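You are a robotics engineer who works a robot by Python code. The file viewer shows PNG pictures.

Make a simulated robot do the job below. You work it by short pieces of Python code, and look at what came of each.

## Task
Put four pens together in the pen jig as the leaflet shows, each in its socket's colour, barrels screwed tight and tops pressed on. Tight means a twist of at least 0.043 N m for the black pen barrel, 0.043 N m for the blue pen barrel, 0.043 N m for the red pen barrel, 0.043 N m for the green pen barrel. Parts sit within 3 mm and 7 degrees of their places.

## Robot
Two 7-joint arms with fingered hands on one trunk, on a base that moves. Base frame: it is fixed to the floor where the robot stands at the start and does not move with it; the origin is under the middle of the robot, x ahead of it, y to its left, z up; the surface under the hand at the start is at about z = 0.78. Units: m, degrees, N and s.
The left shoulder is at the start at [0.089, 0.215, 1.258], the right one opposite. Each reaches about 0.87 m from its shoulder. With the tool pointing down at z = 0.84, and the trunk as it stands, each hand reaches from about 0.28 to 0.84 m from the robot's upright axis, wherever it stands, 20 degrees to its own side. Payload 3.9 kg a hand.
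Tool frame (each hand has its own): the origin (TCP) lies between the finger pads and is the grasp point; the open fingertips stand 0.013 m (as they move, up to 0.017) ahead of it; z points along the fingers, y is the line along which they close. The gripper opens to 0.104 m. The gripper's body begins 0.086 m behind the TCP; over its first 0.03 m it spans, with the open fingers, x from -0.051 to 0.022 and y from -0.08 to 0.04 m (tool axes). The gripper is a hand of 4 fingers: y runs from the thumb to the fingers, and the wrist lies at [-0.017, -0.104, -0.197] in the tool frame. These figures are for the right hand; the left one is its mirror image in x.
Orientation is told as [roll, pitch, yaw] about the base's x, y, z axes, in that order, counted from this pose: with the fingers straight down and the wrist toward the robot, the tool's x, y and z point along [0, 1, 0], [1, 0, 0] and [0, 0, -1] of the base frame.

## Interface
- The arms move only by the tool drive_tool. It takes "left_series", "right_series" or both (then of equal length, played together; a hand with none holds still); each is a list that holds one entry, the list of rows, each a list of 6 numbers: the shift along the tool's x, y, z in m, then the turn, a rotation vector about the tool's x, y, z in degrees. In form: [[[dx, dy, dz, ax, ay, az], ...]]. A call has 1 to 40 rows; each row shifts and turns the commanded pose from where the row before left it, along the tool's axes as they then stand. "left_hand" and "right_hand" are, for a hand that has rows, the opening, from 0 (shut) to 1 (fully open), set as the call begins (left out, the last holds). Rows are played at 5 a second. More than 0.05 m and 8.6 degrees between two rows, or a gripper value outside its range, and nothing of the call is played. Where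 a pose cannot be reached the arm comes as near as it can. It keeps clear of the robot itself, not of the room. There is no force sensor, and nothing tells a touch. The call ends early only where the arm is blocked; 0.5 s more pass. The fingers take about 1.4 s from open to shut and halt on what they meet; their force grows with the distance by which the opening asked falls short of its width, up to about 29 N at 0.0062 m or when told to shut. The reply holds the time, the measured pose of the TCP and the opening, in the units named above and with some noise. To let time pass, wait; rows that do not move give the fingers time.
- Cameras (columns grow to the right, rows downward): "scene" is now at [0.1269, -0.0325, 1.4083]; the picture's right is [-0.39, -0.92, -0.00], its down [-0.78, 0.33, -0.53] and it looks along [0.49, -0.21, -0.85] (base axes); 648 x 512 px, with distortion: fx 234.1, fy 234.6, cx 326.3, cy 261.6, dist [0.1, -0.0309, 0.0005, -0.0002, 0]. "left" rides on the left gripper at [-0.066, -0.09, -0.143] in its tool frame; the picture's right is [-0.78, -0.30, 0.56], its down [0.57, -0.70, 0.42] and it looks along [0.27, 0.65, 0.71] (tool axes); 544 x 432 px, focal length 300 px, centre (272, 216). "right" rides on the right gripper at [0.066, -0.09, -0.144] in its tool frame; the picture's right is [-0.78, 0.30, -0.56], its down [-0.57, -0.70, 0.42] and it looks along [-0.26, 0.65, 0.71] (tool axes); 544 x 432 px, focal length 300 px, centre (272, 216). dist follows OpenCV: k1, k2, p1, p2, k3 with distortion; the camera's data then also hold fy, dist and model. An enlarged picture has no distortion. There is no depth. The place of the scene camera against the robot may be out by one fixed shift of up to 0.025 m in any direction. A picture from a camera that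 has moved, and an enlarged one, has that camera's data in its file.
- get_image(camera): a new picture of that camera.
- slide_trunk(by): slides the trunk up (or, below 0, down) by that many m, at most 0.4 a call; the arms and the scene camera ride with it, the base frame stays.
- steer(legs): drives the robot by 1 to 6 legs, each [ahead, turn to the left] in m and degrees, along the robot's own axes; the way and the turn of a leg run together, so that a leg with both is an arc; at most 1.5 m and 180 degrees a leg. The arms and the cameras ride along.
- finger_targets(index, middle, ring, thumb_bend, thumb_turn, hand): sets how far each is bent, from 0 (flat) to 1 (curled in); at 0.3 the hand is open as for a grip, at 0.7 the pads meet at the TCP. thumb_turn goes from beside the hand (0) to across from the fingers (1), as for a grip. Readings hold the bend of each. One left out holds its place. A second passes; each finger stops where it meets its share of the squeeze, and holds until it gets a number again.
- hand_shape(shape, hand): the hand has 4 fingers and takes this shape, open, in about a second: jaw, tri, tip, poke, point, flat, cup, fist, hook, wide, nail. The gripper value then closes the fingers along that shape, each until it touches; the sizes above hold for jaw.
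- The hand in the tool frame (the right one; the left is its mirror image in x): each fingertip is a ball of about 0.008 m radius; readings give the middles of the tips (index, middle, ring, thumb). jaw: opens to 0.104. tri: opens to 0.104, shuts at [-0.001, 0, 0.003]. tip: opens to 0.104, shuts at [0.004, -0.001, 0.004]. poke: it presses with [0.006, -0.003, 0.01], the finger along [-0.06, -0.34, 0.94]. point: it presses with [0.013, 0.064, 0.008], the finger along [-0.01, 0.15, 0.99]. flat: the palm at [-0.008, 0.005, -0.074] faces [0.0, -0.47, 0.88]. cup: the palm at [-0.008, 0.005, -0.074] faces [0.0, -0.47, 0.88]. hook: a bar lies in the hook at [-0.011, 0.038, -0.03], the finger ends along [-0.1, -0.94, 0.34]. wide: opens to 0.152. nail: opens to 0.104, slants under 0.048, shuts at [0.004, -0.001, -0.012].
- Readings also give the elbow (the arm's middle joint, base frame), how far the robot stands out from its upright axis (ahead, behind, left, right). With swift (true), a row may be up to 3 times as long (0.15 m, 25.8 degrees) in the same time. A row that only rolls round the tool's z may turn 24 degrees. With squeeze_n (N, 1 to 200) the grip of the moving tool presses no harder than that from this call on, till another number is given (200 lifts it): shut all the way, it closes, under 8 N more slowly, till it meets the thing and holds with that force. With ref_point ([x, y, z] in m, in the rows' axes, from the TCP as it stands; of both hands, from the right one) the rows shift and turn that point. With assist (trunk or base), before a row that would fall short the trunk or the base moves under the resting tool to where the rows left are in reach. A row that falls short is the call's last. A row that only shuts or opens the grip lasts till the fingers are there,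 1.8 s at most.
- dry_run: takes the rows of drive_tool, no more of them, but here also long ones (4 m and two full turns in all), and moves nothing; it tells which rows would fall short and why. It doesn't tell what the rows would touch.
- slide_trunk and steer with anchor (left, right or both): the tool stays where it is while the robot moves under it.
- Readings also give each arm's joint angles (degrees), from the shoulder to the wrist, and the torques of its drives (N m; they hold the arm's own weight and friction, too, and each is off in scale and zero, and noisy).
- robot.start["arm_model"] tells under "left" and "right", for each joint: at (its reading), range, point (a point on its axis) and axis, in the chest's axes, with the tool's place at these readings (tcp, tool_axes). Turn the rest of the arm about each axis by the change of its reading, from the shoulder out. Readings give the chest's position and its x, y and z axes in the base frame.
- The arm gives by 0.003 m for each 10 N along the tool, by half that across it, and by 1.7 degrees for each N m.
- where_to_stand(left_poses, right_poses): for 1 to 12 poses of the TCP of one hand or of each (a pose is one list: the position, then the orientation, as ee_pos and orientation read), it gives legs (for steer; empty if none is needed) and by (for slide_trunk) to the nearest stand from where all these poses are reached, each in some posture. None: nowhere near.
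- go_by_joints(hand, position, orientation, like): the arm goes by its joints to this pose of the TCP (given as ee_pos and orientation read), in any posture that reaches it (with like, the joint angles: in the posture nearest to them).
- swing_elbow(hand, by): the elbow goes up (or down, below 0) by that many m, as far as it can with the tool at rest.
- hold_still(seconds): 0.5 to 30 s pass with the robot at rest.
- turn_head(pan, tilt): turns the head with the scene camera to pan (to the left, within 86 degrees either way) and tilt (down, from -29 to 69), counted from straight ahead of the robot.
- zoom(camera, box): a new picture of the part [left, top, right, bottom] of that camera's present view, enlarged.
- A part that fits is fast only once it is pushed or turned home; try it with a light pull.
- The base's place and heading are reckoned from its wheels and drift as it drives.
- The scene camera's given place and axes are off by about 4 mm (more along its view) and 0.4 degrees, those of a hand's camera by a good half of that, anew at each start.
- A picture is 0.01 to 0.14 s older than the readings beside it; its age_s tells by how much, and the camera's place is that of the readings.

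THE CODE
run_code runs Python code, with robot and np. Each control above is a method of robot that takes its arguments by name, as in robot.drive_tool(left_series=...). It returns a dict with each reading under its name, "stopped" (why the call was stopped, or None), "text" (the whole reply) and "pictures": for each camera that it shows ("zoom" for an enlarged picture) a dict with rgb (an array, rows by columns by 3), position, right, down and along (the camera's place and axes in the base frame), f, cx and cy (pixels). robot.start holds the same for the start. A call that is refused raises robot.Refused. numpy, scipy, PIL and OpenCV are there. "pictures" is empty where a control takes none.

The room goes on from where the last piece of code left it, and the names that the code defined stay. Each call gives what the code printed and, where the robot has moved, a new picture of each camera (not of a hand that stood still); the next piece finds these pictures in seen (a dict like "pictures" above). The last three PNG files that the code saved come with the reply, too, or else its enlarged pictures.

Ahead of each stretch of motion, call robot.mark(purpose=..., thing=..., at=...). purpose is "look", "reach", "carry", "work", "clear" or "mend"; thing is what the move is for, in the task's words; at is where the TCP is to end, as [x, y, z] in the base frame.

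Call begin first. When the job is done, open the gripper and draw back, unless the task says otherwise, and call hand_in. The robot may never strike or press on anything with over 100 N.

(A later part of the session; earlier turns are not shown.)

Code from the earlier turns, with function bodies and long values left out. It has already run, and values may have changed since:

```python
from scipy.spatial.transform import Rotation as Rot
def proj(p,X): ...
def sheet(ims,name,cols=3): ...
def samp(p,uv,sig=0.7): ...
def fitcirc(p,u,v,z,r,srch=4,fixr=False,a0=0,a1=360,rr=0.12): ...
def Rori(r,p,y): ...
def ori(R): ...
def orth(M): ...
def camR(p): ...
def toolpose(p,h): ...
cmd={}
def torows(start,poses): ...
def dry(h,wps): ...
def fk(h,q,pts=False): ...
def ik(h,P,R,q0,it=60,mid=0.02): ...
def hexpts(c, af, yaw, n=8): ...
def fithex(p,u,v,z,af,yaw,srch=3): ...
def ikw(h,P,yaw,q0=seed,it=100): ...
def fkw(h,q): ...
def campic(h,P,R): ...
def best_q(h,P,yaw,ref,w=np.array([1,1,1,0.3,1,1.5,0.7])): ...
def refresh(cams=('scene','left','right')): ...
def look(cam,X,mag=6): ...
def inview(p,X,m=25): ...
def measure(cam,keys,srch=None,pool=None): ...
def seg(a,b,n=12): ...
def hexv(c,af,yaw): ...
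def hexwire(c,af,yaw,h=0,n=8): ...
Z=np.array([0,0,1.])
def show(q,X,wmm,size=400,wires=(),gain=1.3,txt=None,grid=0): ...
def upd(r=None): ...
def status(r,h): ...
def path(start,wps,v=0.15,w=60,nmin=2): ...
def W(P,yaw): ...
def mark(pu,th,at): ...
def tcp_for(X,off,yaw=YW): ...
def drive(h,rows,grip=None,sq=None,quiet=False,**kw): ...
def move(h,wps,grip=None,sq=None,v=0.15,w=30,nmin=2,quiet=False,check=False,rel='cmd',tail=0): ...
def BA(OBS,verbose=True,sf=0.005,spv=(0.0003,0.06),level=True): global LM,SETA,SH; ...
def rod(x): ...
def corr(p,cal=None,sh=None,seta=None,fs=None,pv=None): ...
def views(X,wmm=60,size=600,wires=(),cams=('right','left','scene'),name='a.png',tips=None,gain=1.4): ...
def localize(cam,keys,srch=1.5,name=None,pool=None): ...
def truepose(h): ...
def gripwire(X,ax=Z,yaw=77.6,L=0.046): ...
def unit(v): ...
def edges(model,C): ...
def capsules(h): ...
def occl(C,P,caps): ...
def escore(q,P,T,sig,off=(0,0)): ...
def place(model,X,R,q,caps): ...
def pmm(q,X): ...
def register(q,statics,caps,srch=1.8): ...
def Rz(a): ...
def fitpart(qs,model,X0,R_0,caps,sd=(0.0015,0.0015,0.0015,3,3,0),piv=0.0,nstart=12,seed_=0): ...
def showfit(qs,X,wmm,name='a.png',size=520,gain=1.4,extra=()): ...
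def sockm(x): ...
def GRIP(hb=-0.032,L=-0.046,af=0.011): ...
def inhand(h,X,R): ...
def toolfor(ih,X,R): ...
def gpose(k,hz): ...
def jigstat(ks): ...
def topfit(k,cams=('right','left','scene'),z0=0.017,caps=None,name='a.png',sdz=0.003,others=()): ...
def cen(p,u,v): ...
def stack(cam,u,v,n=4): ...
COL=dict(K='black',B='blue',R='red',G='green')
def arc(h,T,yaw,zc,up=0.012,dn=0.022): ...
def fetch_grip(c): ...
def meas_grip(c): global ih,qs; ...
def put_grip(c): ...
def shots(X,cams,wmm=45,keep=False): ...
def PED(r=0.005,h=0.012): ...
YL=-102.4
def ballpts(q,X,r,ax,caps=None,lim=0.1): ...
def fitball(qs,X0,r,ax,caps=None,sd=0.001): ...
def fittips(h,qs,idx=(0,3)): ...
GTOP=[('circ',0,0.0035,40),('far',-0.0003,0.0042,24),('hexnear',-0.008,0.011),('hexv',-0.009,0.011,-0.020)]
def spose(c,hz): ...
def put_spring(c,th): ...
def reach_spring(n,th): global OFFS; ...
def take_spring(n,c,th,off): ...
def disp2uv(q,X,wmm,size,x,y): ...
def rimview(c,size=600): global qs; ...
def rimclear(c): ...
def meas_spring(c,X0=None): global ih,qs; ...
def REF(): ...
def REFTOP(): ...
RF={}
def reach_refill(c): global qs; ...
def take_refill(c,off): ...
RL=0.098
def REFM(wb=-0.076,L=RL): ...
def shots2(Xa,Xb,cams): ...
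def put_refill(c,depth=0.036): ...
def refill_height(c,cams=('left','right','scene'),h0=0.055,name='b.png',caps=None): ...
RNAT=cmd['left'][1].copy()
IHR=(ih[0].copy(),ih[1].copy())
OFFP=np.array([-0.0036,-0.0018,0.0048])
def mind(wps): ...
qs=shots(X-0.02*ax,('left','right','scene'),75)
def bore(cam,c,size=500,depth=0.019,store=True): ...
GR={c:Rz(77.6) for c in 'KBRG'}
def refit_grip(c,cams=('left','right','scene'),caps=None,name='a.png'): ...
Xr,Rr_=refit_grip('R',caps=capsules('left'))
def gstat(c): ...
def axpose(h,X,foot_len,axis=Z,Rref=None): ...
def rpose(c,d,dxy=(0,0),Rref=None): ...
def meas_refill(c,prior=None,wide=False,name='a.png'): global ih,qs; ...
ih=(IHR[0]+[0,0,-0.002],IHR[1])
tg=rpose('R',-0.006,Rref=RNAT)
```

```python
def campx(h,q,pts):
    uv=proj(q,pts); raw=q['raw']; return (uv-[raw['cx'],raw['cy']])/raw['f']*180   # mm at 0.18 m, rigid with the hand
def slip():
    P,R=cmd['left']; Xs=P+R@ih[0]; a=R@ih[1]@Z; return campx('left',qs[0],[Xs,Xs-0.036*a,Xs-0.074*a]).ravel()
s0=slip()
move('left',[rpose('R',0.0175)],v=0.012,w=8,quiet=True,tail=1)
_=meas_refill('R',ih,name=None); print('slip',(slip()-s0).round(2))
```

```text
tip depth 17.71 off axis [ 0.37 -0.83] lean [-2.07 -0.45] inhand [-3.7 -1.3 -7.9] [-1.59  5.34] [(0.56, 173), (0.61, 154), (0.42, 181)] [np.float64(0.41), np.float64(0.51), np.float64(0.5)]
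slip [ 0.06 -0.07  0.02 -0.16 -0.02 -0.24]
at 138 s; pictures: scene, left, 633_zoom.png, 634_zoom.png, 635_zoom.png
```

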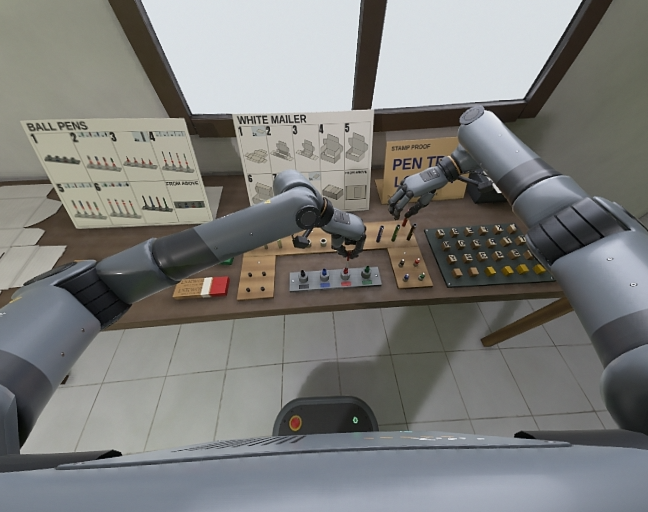

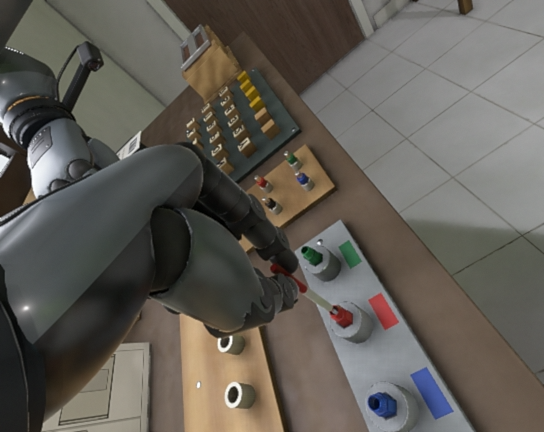

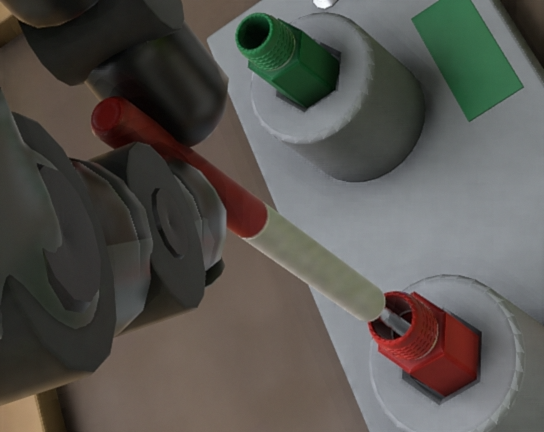

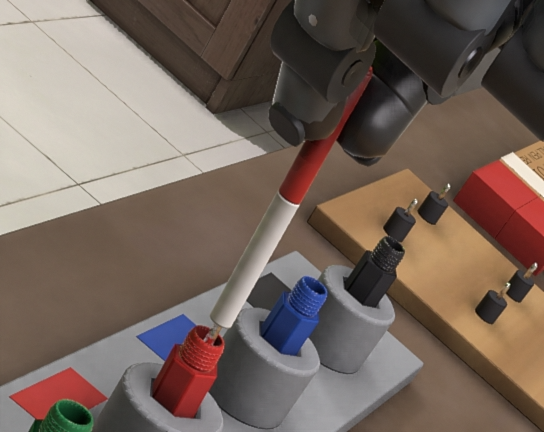

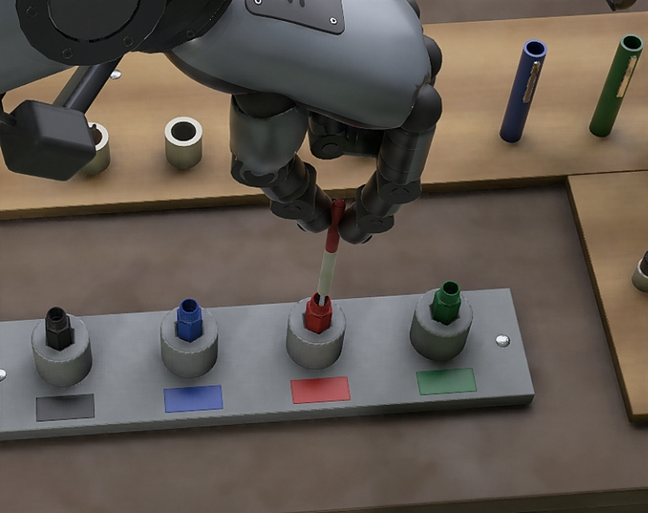

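```python
def meas_refill(c,prior=None,wide=False,name='a.png'):
    global ih,qs
    caps=capsules('left'); P,R=cmd['left']; G_=LM['T'+c]; a=GR[c]@Z
    X0=P+R@prior[0]; R_0=R@prior[1]; sd=(0.001,0.001,0.0015,3,3,0) if wide else (0.0008,0.0008,0.0015,1,1,0); b=R_0@Z
    dep=max(0,-(X0-b*RL-G_)@a)
    qs=shots2(X0,G_-0.02*Z,['left','right','scene'])
    oc=caps+([] if wide else [(X0,X0-b*min(0.072,RL-dep-0.001),0.0034)]+([(X0-0.074*b,X0-b*(RL-dep),0.0018)] if dep<0.022 else []))
    for q in qs: register(q,gstat(c),oc,2.5)
    m=[('far',-0.0006,0.0025,24),('circ',0,0.0019,16),('sil',-0.002,0.0027,max(-0.0733,-RL+dep+0.003),0.0027),('near',-0.036,0.0027,50)]
    if dep<0.021: m+=[('near',-0.0743,0.0026,50)]
    if dep<0.019: m+=[('sil',-0.0763,0.0012,-RL+max(0.004,dep),0.0011)]
    Xs,Rs=max((fitpart(qs,m,X0,R_0,caps,sd=sd,piv=-0.012,nstart=30,seed_=s_)+(sum(q['psc'][0] for q in qs),) for s_ in range(3)),key=lambda t:t[2])[:2]
    Xs,Rs=fitpart(qs,m,Xs,Rs,caps,sd=(0.0005,0.0005,0.0007,0.5,0.5,0),piv=-0.05,nstart=4)
    ih=inhand('left',Xs,Rs); foot=Xs-Rs@Z*RL; d=-(foot-G_)@a; e=foot-G_+d*a
    print('tip depth %.2f'%(d*1e3),'off axis',(e[:2]*1e3).round(2),'lean',np.degrees((Rs@Z)[:2]).round(2),'inhand',(ih[0]*1e3).round(1),np.degrees((ih[1]@Z)[:2]).round(2),[q.get('psc')[0] for q in qs],[float(round(q['reg'][1],2)) for q in qs],'cam',slip().round(2))
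    if name: sheet([show(q,G_+0.006*Z,36,500,[q['part'],q['static'],foot],gain=1.3) for q in qs],name,3)
    return d,e
for i in range(2): _=meas_refill('R',ih)
```

```text
tip depth 17.74 off axis [ 0.37 -0.72] lean [-2.06 -0.57] inhand [-3.6 -1.2 -7.8] [-1.55  5.45] [0.55, 0.61, 0.43] [0.49, 0.56, 0.56] cam [ 0.61 30.61 19.17 44.01 34.43 55.03]
tip depth 17.72 off axis [ 0.37 -0.71] lean [-2.06 -0.57] inhand [-3.6 -1.2 -7.9] [-1.56  5.45] [0.54, 0.61, 0.43] [0.5, 0.56, 0.56] cam [ 0.61 30.6  19.17 44.01 34.43 55.03]
at 138 s; pictures: a.png
```

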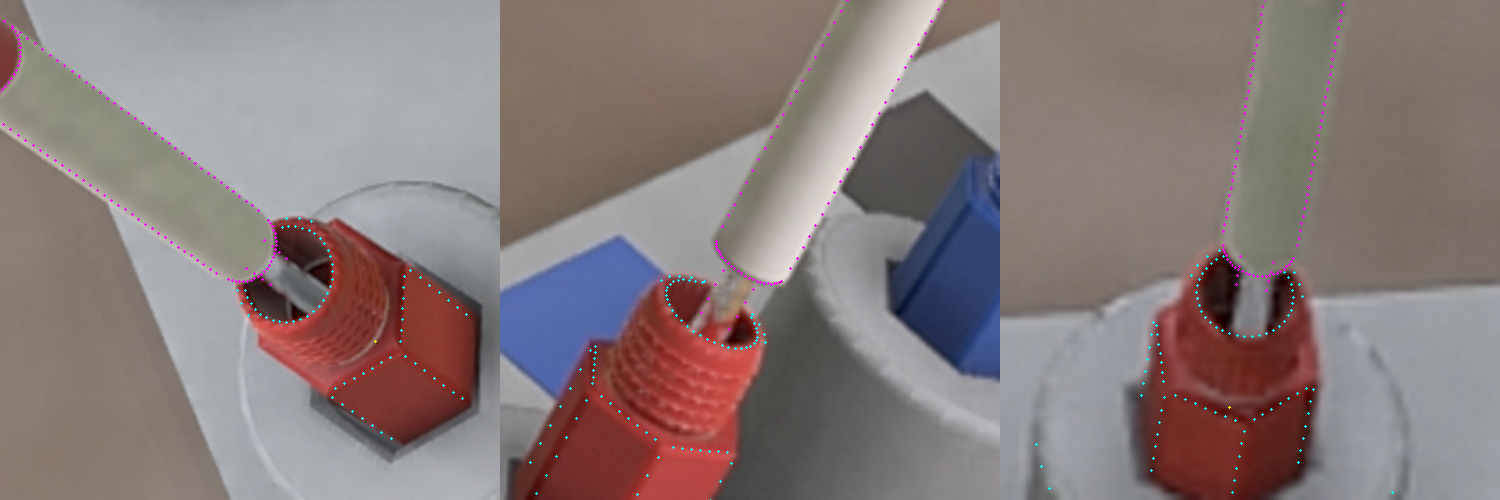

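```python
P,R=cmd['left']; Xs=P+R@ih[0]; Rs=R@ih[1]; caps=capsules('left'); res=[]
for r_ in (0.0027,0.0028,0.0029,0.003):
    m=[('sil',-0.002,r_,-0.0733,r_),('near',-0.036,r_,50),('near',-0.0743,r_-0.0001,50)]
    X_,R_=fitpart(qs,m,Xs,Rs,caps,sd=(0.0005,0.0005,0.0007,0.5,0.5,0),piv=-0.05,nstart=4); res.append((sum(q['psc'][0] for q in qs),r_)); print(r_,[q['psc'] for q in qs],(X_-R_@Z*RL-(Xs-Rs@Z*RL))*1e3)
RR=max(res)[1]
import inspect
def meas_refill(c,prior=None,wide=False,name='a.png'):
    global ih,qs
    caps=capsules('left'); P,R=cmd['left']; G_=LM['T'+c]; a=GR[c]@Z
    X0=P+R@prior[0]; R_0=R@prior[1]; sd=(0.001,0.001,0.0015,3,3,0) if wide else (0.0008,0.0008,0.0015,1,1,0); b=R_0@Z
    dep=max(0,-(X0-b*RL-G_)@a)
    qs=shots2(X0,G_-0.02*Z,['left','right','scene'])
    oc=caps+([] if wide else [(X0,X0-b*min(0.072,RL-dep-0.001),0.0034)]+([(X0-0.074*b,X0-b*(RL-dep),0.0018)] if dep<0.022 else []))
    for q in qs: register(q,gstat(c),oc,2.5)
    m=[('far',-0.0006,RR-0.0002,24),('circ',0,0.002,16),('sil',-0.002,RR,max(-0.0733,-RL+dep+0.003),RR),('near',-0.036,RR,50)]
    if dep<0.0225: m+=[('near',-0.0743,RR-0.0001,50)]
    if dep<0.019: m+=[('sil',-0.0763,0.0012,-RL+max(0.004,dep),0.0011)]
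    Xs,Rs=max((fitpart(qs,m,X0,R_0,caps,sd=sd,piv=-0.012,nstart=30,seed_=s_)+(sum(q['psc'][0] for q in qs),) for s_ in range(3)),key=lambda t:t[2])[:2]
    Xs,Rs=fitpart(qs,m,Xs,Rs,caps,sd=(0.0005,0.0005,0.0007,0.5,0.5,0),piv=-0.05,nstart=4)
    ih=inhand('left',Xs,Rs); foot=Xs-Rs@Z*RL; d=-(foot-G_)@a; e=foot-G_+d*a
    print('tip depth %.2f'%(d*1e3),'off axis',(e[:2]*1e3).round(2),'lean',np.degrees((Rs@Z)[:2]).round(2),'inhand',(ih[0]*1e3).round(1),np.degrees((ih[1]@Z)[:2]).round(2),[q.get('psc')[0] for q in qs],[float(round(q['reg'][1],2)) for q in qs],'cam',slip().round(2))
    if name: sheet([show(q,G_+0.006*Z,36,420,[q['part'],q['static'],foot],gain=1.3) for q in qs],name,3)
    return d,e
d,e=meas_refill('R',ih)
def nudge(c,d,e,d2,gain=0.8,tgt=(0,0),v=0.01):
    """keep the hand's orientation; shift sideways first, then go along the grip's axis"""
    P,R=cmd['left']; a=GR[c]@Z; s_=-gain*(e-np.r_[tgt,0])
    move('left',[(P+s_-a*min(0.0007,(d2-d)/3),R),(P+s_-a*(d2-d),R)],v=v,quiet=True,tail=1,nmin=3)
nudge('R',d,e,0.0222,tgt=(0,0.0002))
d,e=meas_refill('R',ih)
```

```text
0.0027 [(0.56, 149), (0.62, 154), (0.44, 154)] [0.0666 0.0461 0.0436]
0.0028 [(0.57, 148), (0.6, 153), (0.45, 153)] [0.1963 0.0367 0.1106]
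0.0029 [(0.57, 148), (0.55, 153), (0.44, 151)] [0.1323 0.0411 0.1781]
0.003 [(0.53, 148), (0.48, 152), (0.43, 151)] [ 0.0507 -0.2269  0.3188]
tip depth 17.73 off axis [ 0.34 -0.72] lean [-2.02 -0.57] inhand [-3.6 -1.2 -7.8] [-1.52  5.44] [0.54, 0.61, 0.43] [0.49, 0.56, 0.56] cam [ 0.59 30.63 19.17 44.01 34.44 55.01]
tip depth 22.44 off axis [0.27 0.02] lean [-2.48 -0.13] inhand [-4.3 -1.9 -7.6] [-2.06  5.11] [0.53, 0.55, 0.38] [0.41, 0.48, 0.47] cam [ 0.47 30.71 19.01 44.15 34.17 55.15]
at 139 s; pictures: scene, left, a.png
```

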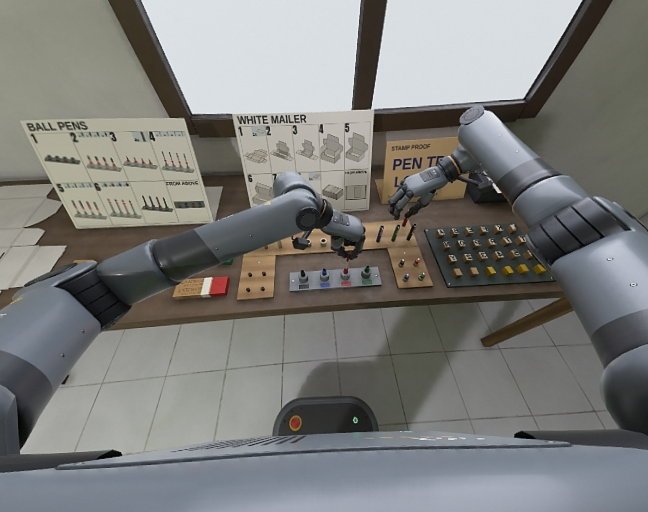

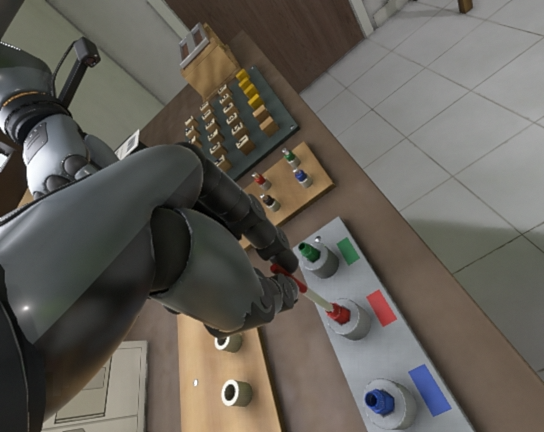

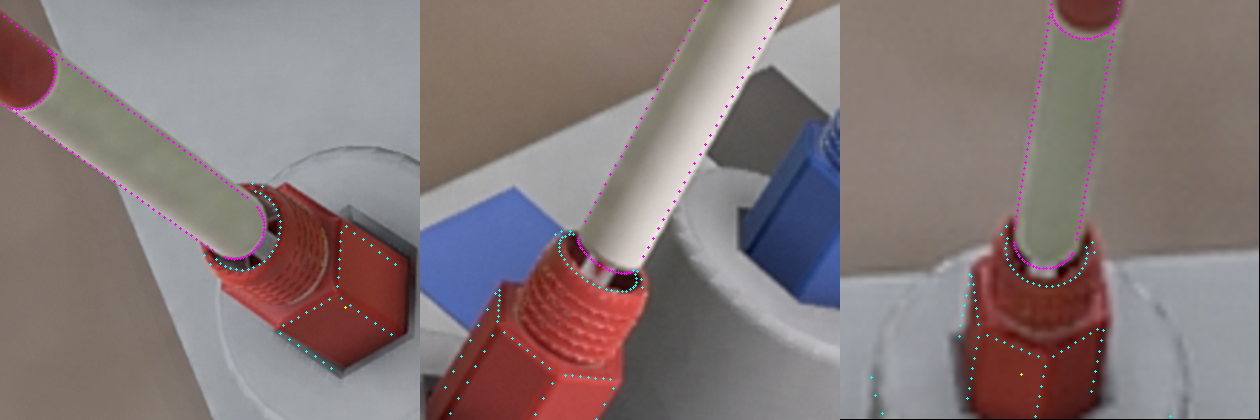

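```python
nudge('R',d,e,0.0275,gain=0.6)
d,e=meas_refill('R',ih)
```

```text
tip depth 27.05 off axis [-0.1   0.04] lean [-2.49 -0.28] inhand [-4.5 -1.6 -8. ] [-2.03  5.26] [0.53, 0.62, 0.46] [0.43, 0.46, 0.5] cam [ 0.54 30.69 19.03 44.19 34.16 55.24]
at 140 s; pictures: scene, left, a.png
```

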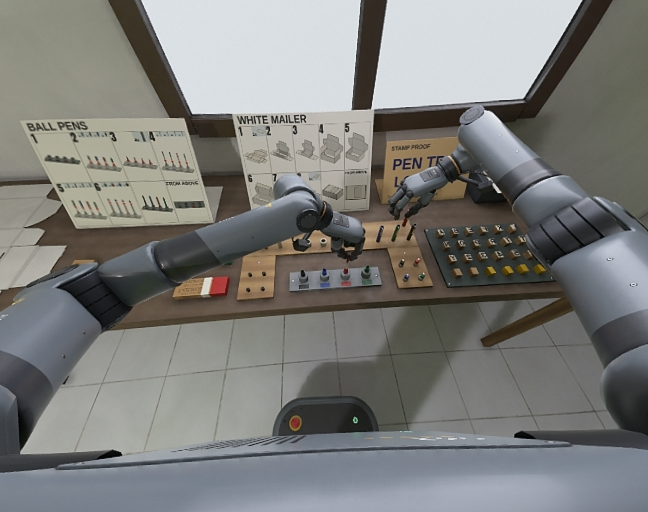

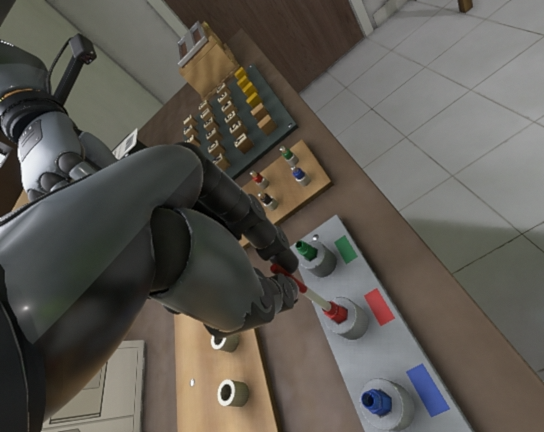

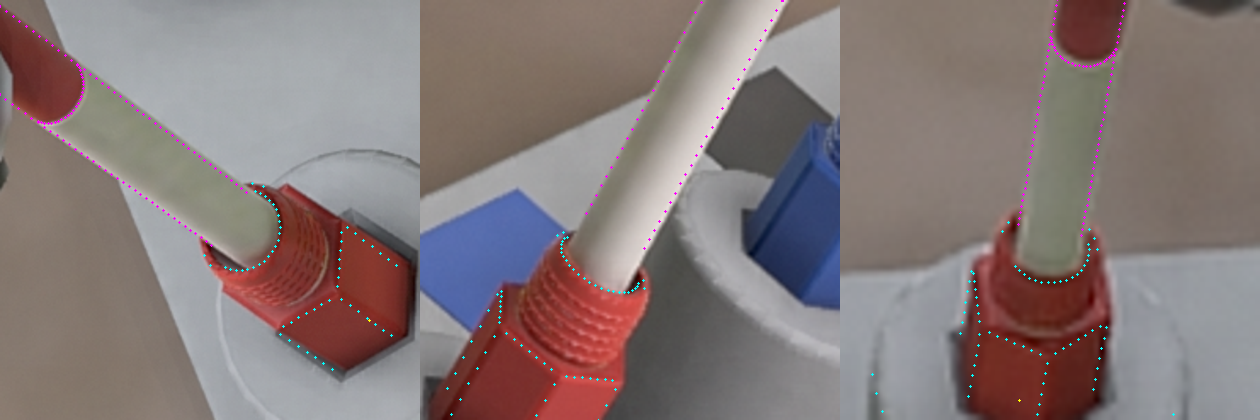

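```python
nudge('R',d,e,0.034,gain=0.5,v=0.014)
d,e=meas_refill('R',ih)
if d>0.0325:
    nudge('R',d,e,0.040,gain=0.5,v=0.014)
    d,e=meas_refill('R',ih)
```

```text
tip depth 34.97 off axis [-0.41 -1.18] lean [-2.1   0.72] inhand [-4.3 -2.2 -7.1] [-1.87  4.2 ] [0.59, 0.67, 0.48] [0.49, 0.49, 0.54] cam [ 1.18 30.97 19.58 43.83 34.57 54.3 ]
tip depth 39.84 off axis [-0.38 -0.34] lean [-2.14  0.17] inhand [-4.4 -1.5 -7.2] [-1.79  4.74] [0.55, 0.67, 0.54] [0.41, 0.48, 0.52] cam [ 0.74 30.79 19.2  43.91 34.3  54.65]
at 143 s; pictures: scene, left, a.png
```

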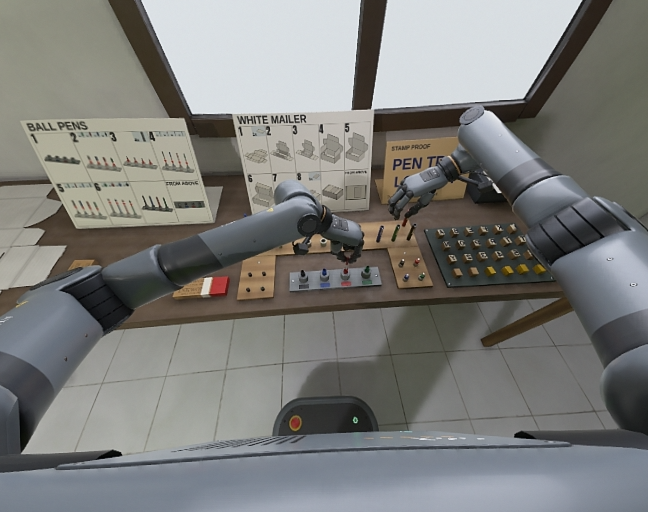

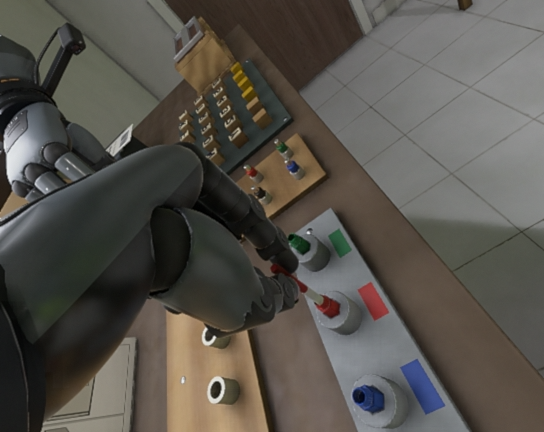

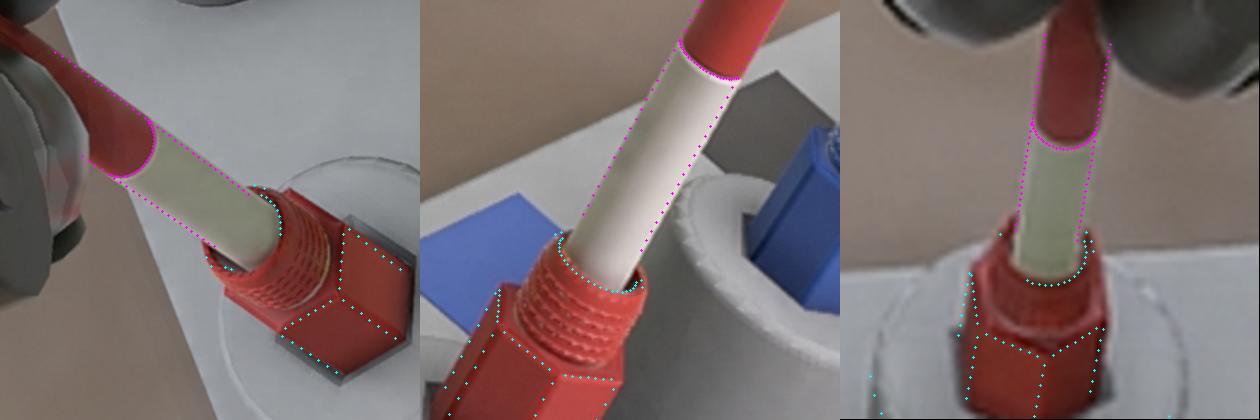

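```python
def refill_height(c,cams=('left','right','scene'),h0=0.055,name='b.png',caps=None):
    G_=LM['T'+c]; qs=shots2(G_+(h0+0.005)*Z,G_-0.015*Z,cams); caps=caps if caps is not None else capsules('left')
    for q in qs: register(q,gstat(c),caps+[(G_+0.002*Z,G_+0.05*Z,0.0036)],2.5)
    m=[('far',-0.0006,0.0025,24),('circ',0,0.002,20),('sil',-0.002,0.0027,-0.050,0.0027),('near',-0.036,0.0027,50)]
    X,R=max((fitpart(qs,m,G_+(h0+d)*Z,np.eye(3),caps,sd=(0.0007,0.0007,0.0015,2.5,2.5,0),piv=-0.055,nstart=20)+(sum(q['psc'][0] for q in qs),) for d in (-0.005,-0.002,0,0.003)),key=lambda t:t[2])[:2]
    X,R=fitpart(qs,m,X,R,caps,sd=(0.0005,0.0005,0.0007,0.5,0.5,0),piv=-0.03,nstart=4)
    print(c,'refill top rel grip',((X-G_)*1e3).round(2),'lean',np.degrees((R@Z)[:2]).round(2),[q['psc'] for q in qs]); LM['F'+c]=X; RF['in'+c]=(X,R)
    if name: sheet([show(q,G_+0.025*Z,75,420,[q['part'],q['static']],gain=1.3) for q in qs],name,3)
mark('clear','red refill',cmd['left'][0]+0.03*Z)
drive('left',[[0.]*6],grip=0.16,quiet=True)
refill_height('R')
```

```text
R refill top rel grip [-1.12 -0.07 55.14] lean [-1.53  0.18] [(0.48, 128), (0.55, 119), (0.62, 153)]
at 144 s; pictures: scene, left, b.png
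```

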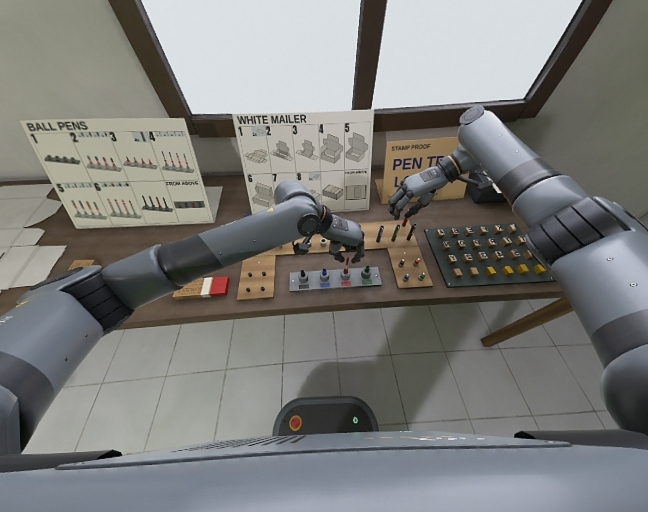

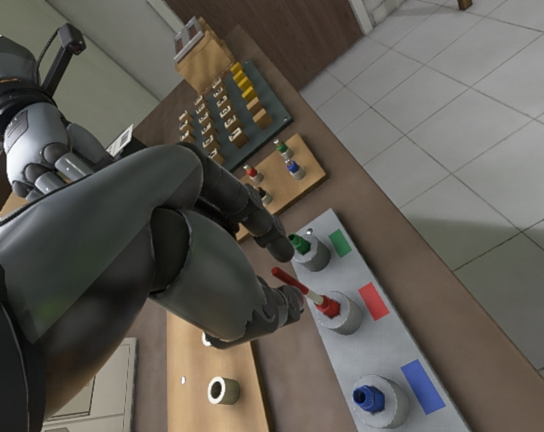

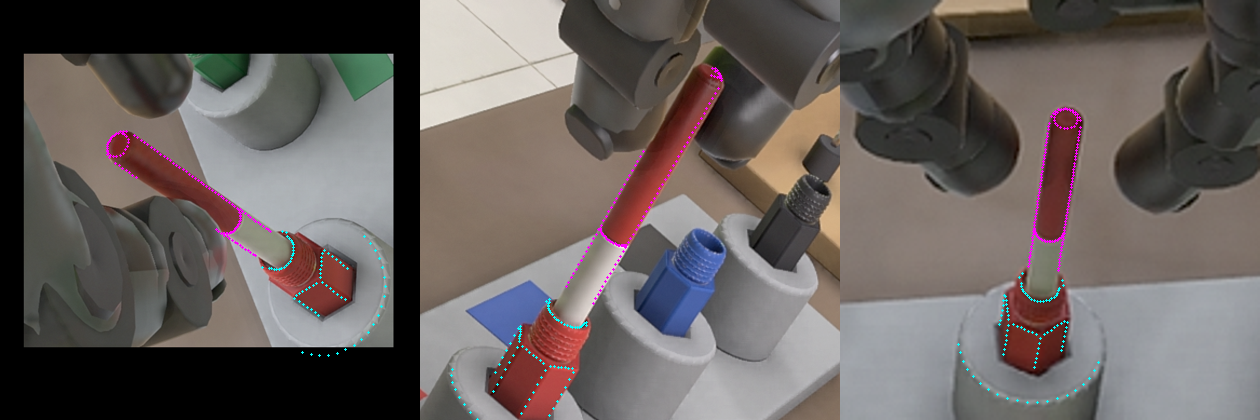

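```python
AXN=unit([np.tan(np.radians(-1.8)),np.tan(np.radians(5.6)),-1]); R_=Rori(0,0,YL); RN=Rot.align_vectors([Z],[R_@AXN])[0].as_matrix()@R_; print(ori(RN))
IHN=(OFFP+0.0105*AXN,RN.T)
def arcR(h,tg,zc,up=0.012,via=()):
    P0,R_0=cmd[h]; T,R1=tg; d=(T-P0)*[1,1,0]; L=np.linalg.norm(d); a=min(0.3,0.02/max(L,1e-3)); w=[]
    sl=lambda s_:Rot.from_rotvec(s_*Rot.from_matrix(R1@R_0.T).as_rotvec()).as_matrix()@R_0
    if zc-P0[2]>up+0.004: w.append((np.r_[P0[:2],zc-up],R_0))
    if zc-P0[2]>0.004: w.append((np.r_[(P0+a*d)[:2],zc],sl(a)))
    for i,v_ in enumerate(via): w.append((np.r_[v_,zc],sl((i+1)/(len(via)+1))))
    w.append((np.r_[(T-a*d)[:2],zc],sl(1-a)))
    if zc-T[2]>0.022: w.append((np.r_[T[:2],zc-0.010],R1))
    w.append((T,R1)); return w
def reach_refill(c):
    global qs
    T=tcp_for(RF[c][0]-0.0105*Z,OFFP,RN); mark('reach',COL[c]+' refill',T)
    move('left',arcR('left',(T+0.018*Z,RN),0.925),grip=0.14,v=0.14,quiet=True,check=True,tail=1)
    caps=capsules('left'); X=RF[c][0]
    qs=shots(X-0.015*Z,('left','right','scene'),80)
    for q in qs: register(q,[(REFTOP(),*RF[c])],caps,2.5)
    print([(q['reg'][0].round(1),round(q['reg'][1],2)) for q in qs])
    good=[q for q in qs if q['reg'][1]>0.4]
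    tp=fittips('left',good); showfit(qs,X-0.008*Z,65,'b.png',size=330)
    P,R=cmd['left']; off=R.T@((tp[0]+tp[1])/2-P); print('pinch in tool',off*1e3)
    return off
def take_refill(c,off,via=()):
    global ih
    off=off+[0.0003,0,0]; X,R=RF[c]
    T=tcp_for(X-0.0105*R@Z,off,RN); th=COL[c]+' refill'
    mark('reach',th,T); move('left',[(T+0.008*Z,RN),(T,RN)],v=0.05,quiet=True)
    drive('left',[[0.]*6],grip=0,sq=5,quiet=True)
    ih=IHN; tg=rpose(c,-0.006,Rref=RN); mark('carry',th,tg[0])
    move('left',arcR('left',tg,T[2]+0.064,up=0.014,via=via),v=0.11,quiet=True,check=True,tail=1)
    return meas_refill(c,ih,True)
def insert_refill(c):
    global d,e
    th=COL[c]+' refill'; mark('carry',th,rpose(c,0.040)[0])
    move('left',[rpose(c,-0.001),rpose(c,0.013)],v=0.025,w=8,quiet=True,tail=1)
    d,e=meas_refill(c,ih,name=None); s0=slip()
    nudge(c,d,e,0.017); d,e=meas_refill(c,ih,name=None)
    if np.linalg.norm(e)>0.0008:
        nudge(c,d,e,max(d+0.0003,0.0175),gain=0.7); d,e=meas_refill(c,ih,name=None)
    for d2,g,v in [(0.0222,0.8,0.01),(0.028,0.7,0.012),(0.039,0.5,0.016)]:
        nudge(c,d,e,d2,gain=g,v=v); d,e=meas_refill(c,ih)
        if d<d2-0.0017 or (slip()-s0)[2:4]@unit([0.81,0.59])<-0.7: print('BLOCKED?'); return False
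    mark('clear',th,cmd['left'][0]+0.03*Z); drive('left',[[0.]*6],grip=0.16,quiet=True)
    refill_height(c); return True
off=reach_refill('K'); assert np.abs(off-OFFP).max()<0.002
d,e=take_refill('K',off)
```

```text
[  -1.8      -5.5973 -102.312 ]
[(array([ 0.2, -0.9]), np.float64(0.78)), (array([-1.5,  0.2]), np.float64(0.68)), (array([-0. , -0.2]), np.float64(0.75))]
 tip 0 seen in tool [-8.5 12.7  5.6] read [-7.9 14.9  5. ] 41.2
 tip 3 seen in tool [ -1.2 -18.4   3.1] read [ -0.1 -15.9   2.8] 27.9
pinch in tool [-4.8263 -2.8679  4.3704]
tip depth -7.58 off axis [-4.73 -2.22] lean [2.96 2.24] inhand [-4.  -2.3 -7.2] [0.62 2.77] [0.5, 0.54, 0.45] [0.54, 0.56, 0.61] cam [ 1.89 31.62 21.16 42.74 36.8  51.77]
at 154 s; pictures: scene, left, b.png, a.png
```

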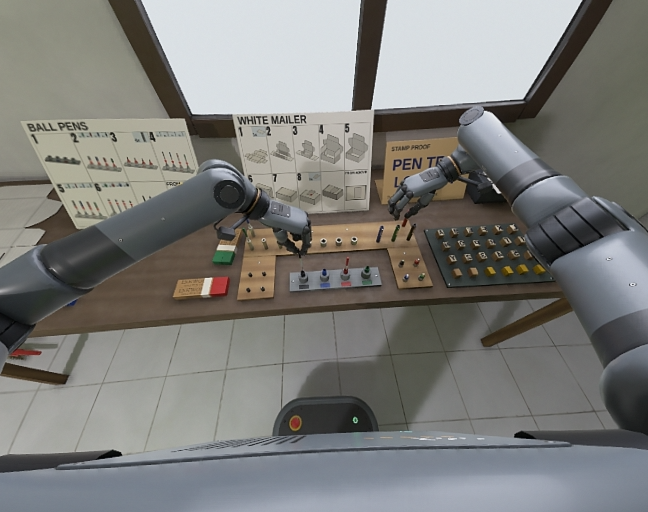

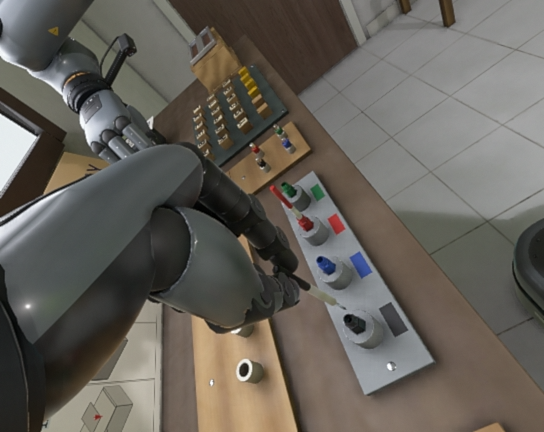

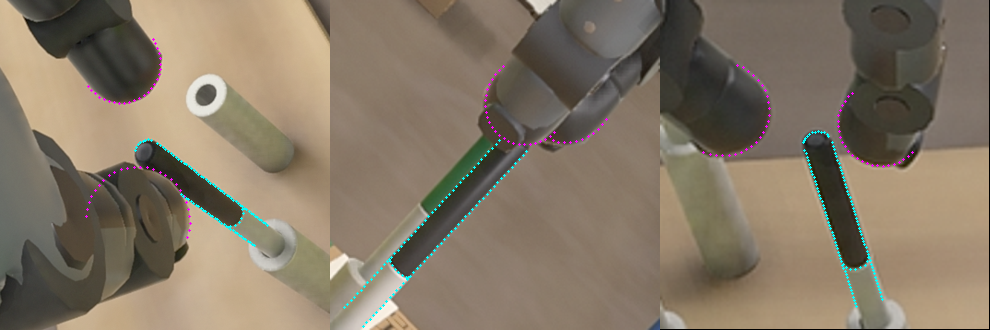

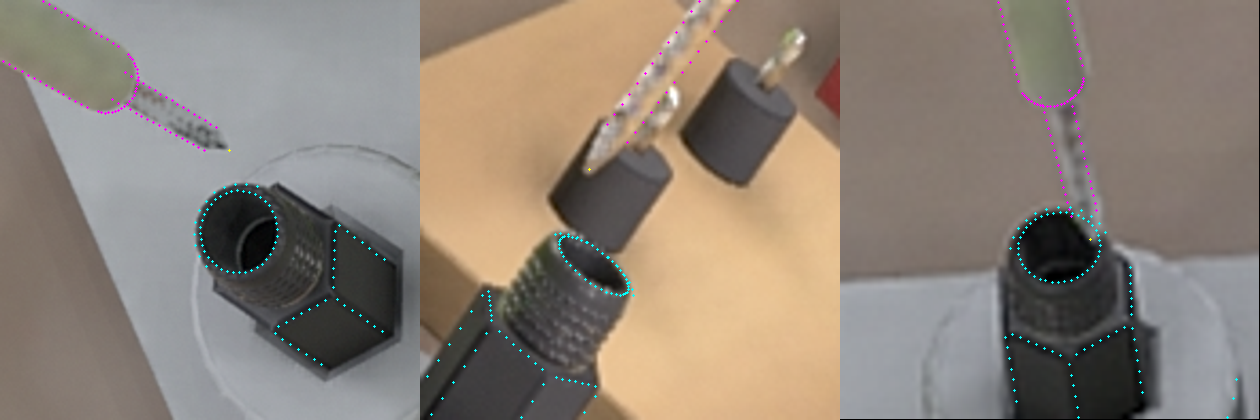

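```python
def regrip(c,caps,cams=('left','right','scene')):
    X,R=refit_grip(c,cams,caps,name=None); k='H'+c
    # the grip pivots about its cone; take the lean half from the fit, half from the top's offset
    l=0.5*(R@Z)[:2]+0.5*(X-LM[k])[:2]/0.038
    LM['T'+c]=X; GR[c]=Rot.align_vectors([unit(np.r_[l,1])],[Z])[0].as_matrix()@Rz(77.6)
caps=capsules('left')
for c in 'KBG': regrip(c,caps)
d,e=meas_refill('K',ih,name=None)
ok=insert_refill('K')
```

```text
K top rel. socket [ 0.06  0.11 22.34] was [ 0.04  0.13 22.7 ] lean [-0.1  0.3] [(0.53, 90), (0.51, 105), (0.62, 97)] [(array([-1.3,  0.5]), np.float64(0.42)), (array([-0.9,  0.7]), np.float64(0.54)), (array([-0.1,  0.2]), np.float64(0.54))]
B top rel. socket [-0.26 -0.28 22.32] was [-0.34 -0.01 22.69] lean [0.2 0.9] [(0.57, 105), (0.55, 105), (0.62, 90)] [(array([-1.3,  1. ]), np.float64(0.46)), (array([-0.6,  0.4]), np.float64(0.48)), (array([-0.1,  0.3]), np.float64(0.53))]
G top rel. socket [ 0.31 -0.15 22.32] was [ 0.11 -0.25 22.7 ] lean [-0.1 -0.3] [(0.59, 105), (0.57, 105), (0.64, 105)] [(array([-0.9,  1.4]), np.float64(0.41)), (array([-0.3, -0.1]), np.float64(0.43)), (array([0.3, 0. ]), np.float64(0.59))]
tip depth -7.62 off axis [-4.93 -2.28] lean [2.99 2.33] inhand [-4.1 -2.4 -6.9] [0.63 2.68] [0.53, 0.52, 0.43] [0.55, 0.54, 0.63] cam [ 1.98 31.57 21.19 42.62 36.77 51.58]
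tip depth 13.12 off axis [-0.55 -0.13] lean [0.31 0.29] inhand [-4.1 -2.4 -6.7] [0.93 2.56] [0.5, 0.59, 0.5] [0.44, 0.52, 0.6] cam [ 1.85 31.78 21.13 42.77 36.83 51.72]
tip depth 17.32 off axis [-0.08 -0.21] lean [0.37 0.34] inhand [-4.  -2.3 -6.4] [0.97 2.49] [0.59, 0.59, 0.52] [0.43, 0.52, 0.59] cam [ 1.96 31.59 21.15 42.63 36.75 51.6 ]
tip depth 21.35 off axis [-0.54  0.64] lean [0.36 0.39] inhand [-4.7 -2.9 -7.3] [0.95 2.45] [0.58, 0.61, 0.53] [0.4, 0.53, 0.52] cam [ 1.9  31.82 21.15 42.8  36.79 51.73]
tip depth 27.90 off axis [-0.25  0.41] lean [ 0.83 -0.27] inhand [-3.8 -2.2 -7.3] [1.55 2.98] [0.58, 0.66, 0.52] [0.39, 0.52, 0.54] cam [ 1.91 31.6  21.46 42.67 37.41 51.7 ]
tip depth 39.87 off axis [-0.27  0.5 ] lean [0.73 0.05] inhand [-4.3 -2.9 -6.5] [1.39 2.7 ] [0.59, 0.63, 0.59] [0.38, 0.49, 0.57] cam [ 1.98 31.6  21.45 42.61 37.3  51.57]
K refill top rel grip [ 0.47 -0.26 55.07] lean [ 0.21 -0.32] [(0.69, 148), (0.68, 101), (0.7, 153)]
at 162 s; pictures: scene, left, a.png, b.png
```

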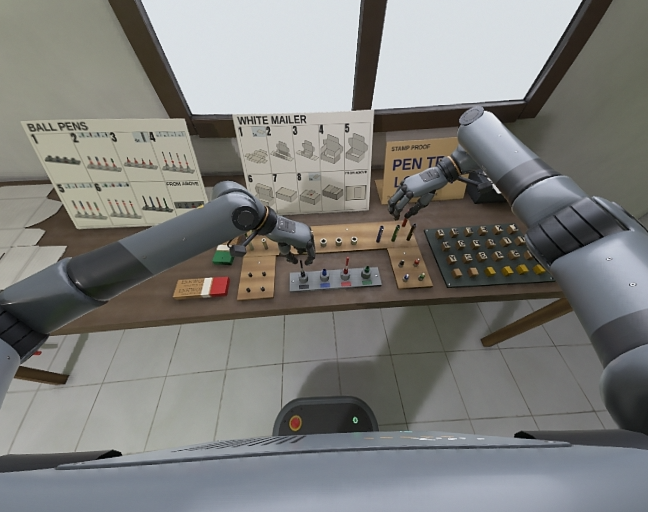

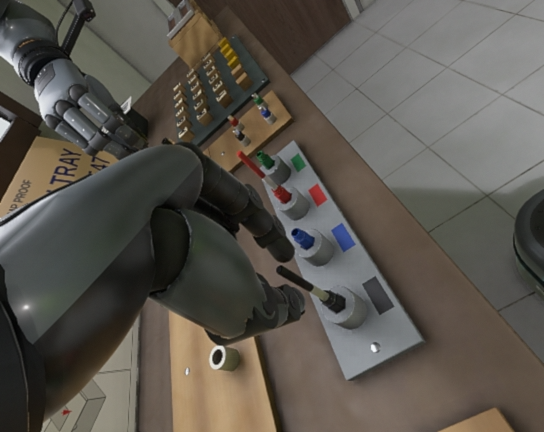

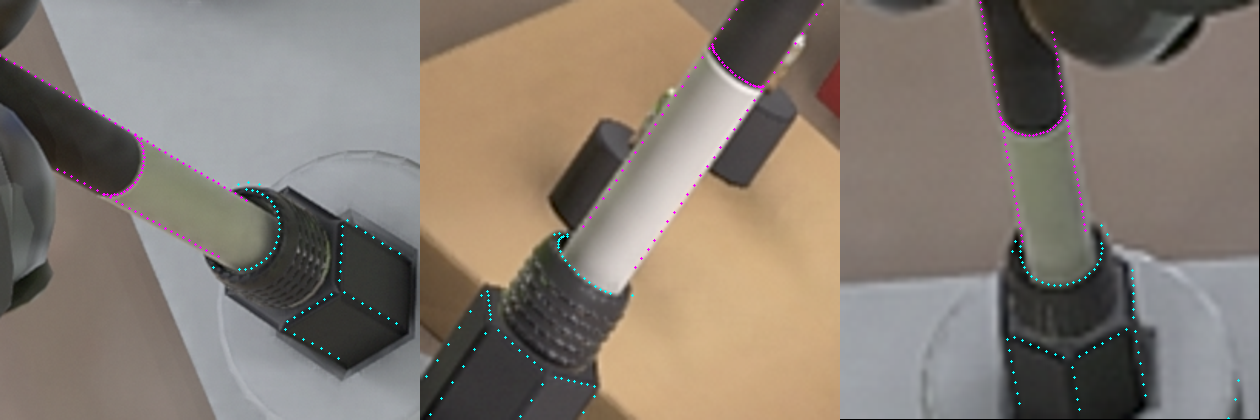

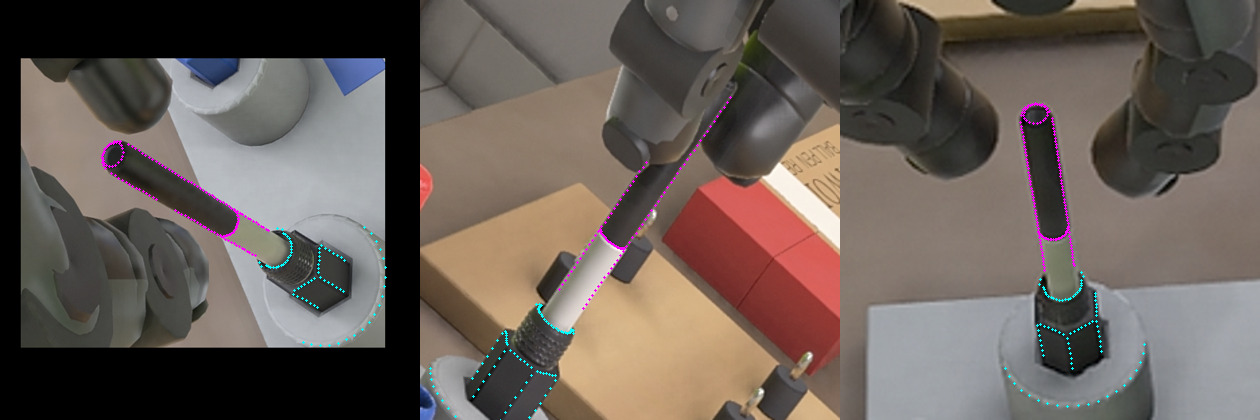

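```python
AXN=unit([np.tan(np.radians(-0.6)),np.tan(np.radians(4.2)),-1]); R_=Rori(0,0,YL); RN=Rot.align_vectors([Z],[R_@AXN])[0].as_matrix()@R_
IHN=(OFFP+0.0115*AXN,RN.T)
off=reach_refill('G'); assert np.abs(off-OFFP).max()<0.002
d,e=take_refill('G',off,via=[(0.428,-0.175)])
```

```text
[(array([-0.6, -1.3]), np.float64(0.76)), (array([-1.8,  0.5]), np.float64(0.63)), (array([-0.2, -0.3]), np.float64(0.62))]
 tip 0 seen in tool [-7.1 12.   5.4] read [-8.  13.9  4. ] 39.4
 tip 3 seen in tool [  0.1 -17.7   3.3] read [  0.2 -15.9   3.3] 27.8
pinch in tool [-3.5106 -2.8421  4.3171]
tip depth -5.41 off axis [4.71 2.86] lean [-0.85 -3.1 ] inhand [-0.4  0.3 -5.9] [-1.02  7.2 ] [0.52, 0.57, 0.37] [0.57, 0.6, 0.63] cam [ 0.19 31.16 19.18 44.64 34.93 55.82]
at 173 s; pictures: scene, left, b.png, a.png
```

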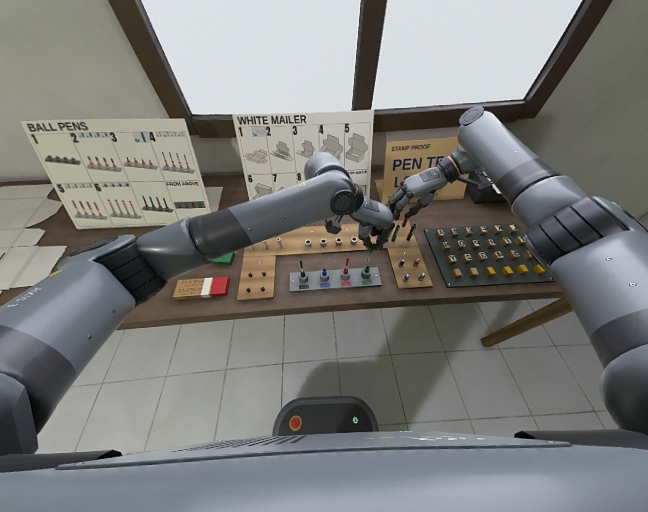

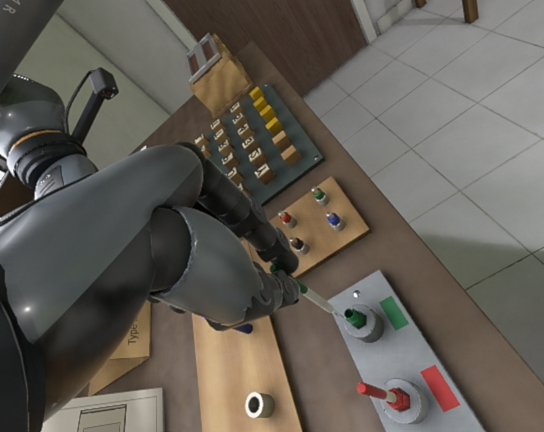

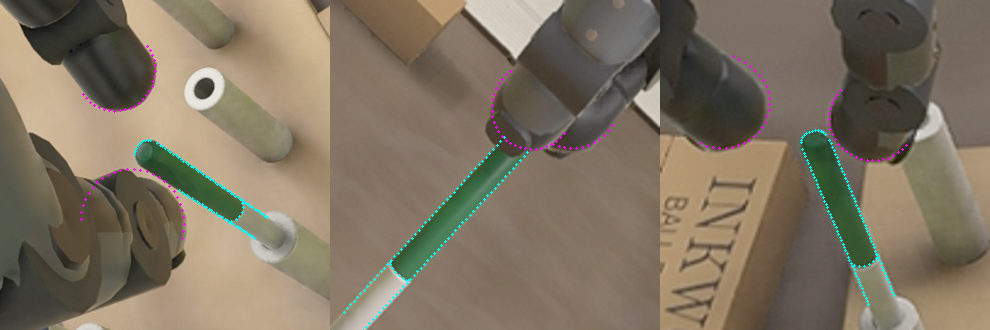

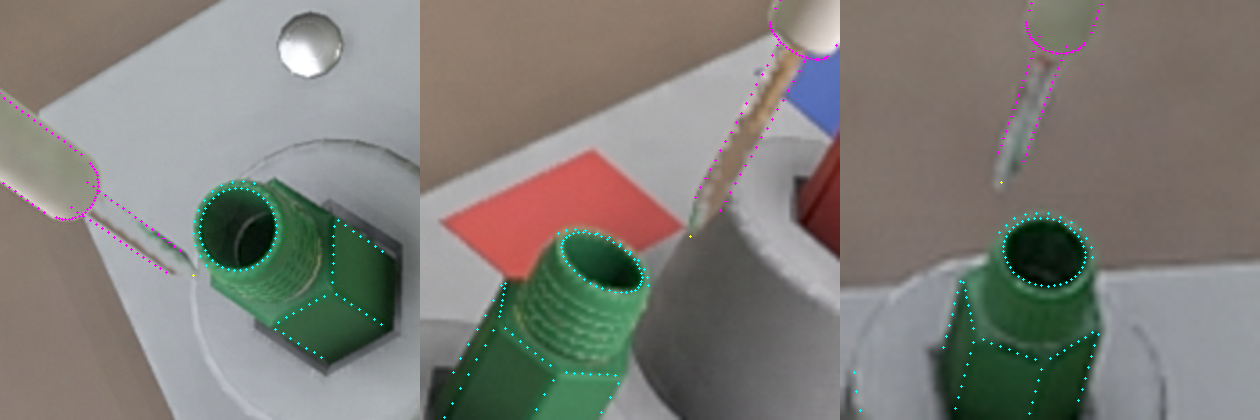

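```python
ok=insert_refill('G')
```

```text
tip depth 13.12 off axis [-0.34  0.58] lean [ 0.02 -0.33] inhand [-1.2  0.  -5.8] [-1.18  7.32] [0.51, 0.49, 0.45] [0.54, 0.56, 0.57] cam [ 0.15 30.84 19.29 44.49 35.18 55.81]
tip depth 16.59 off axis [0.39 0.47] lean [ 0.05 -0.72] inhand [-0.6  0.3 -6.2] [-1.07  7.69] [0.51, 0.59, 0.45] [0.49, 0.55, 0.56] cam [ 0.07 31.02 19.21 44.68 35.14 56.06]
tip depth 22.74 off axis [-0.27 -0.42] lean [ 0.06 -0.74] inhand [-0.8  0.8 -5.6] [-1.06  7.7 ] [0.55, 0.62, 0.45] [0.41, 0.46, 0.52] cam [ 0.14 30.94 19.23 44.7  35.12 56.14]
tip depth 28.04 off axis [-0.13  0.34] lean [-0.18 -0.62] inhand [-1.4  0.3 -5.6] [-1.32  7.64] [0.53, 0.64, 0.45] [0.43, 0.5, 0.53] cam [ 0.19 30.84 19.2  44.63 35.01 56.11]
tip depth 38.95 off axis [ 0.91 -0.64] lean [-0.28 -0.15] inhand [-0.6  0.1 -5.7] [-1.52  7.21] [0.54, 0.59, 0.53] [0.39, 0.46, 0.5] cam [ 0.39 30.73 19.24 44.52 34.87 55.95]
G refill top rel grip [ 0.52 -0.25 54.9 ] lean [ 0.3  -0.01] [(0.55, 127), (0.65, 153), (0.63, 153)]
at 181 s; pictures: scene, left, a.png, b.png
```

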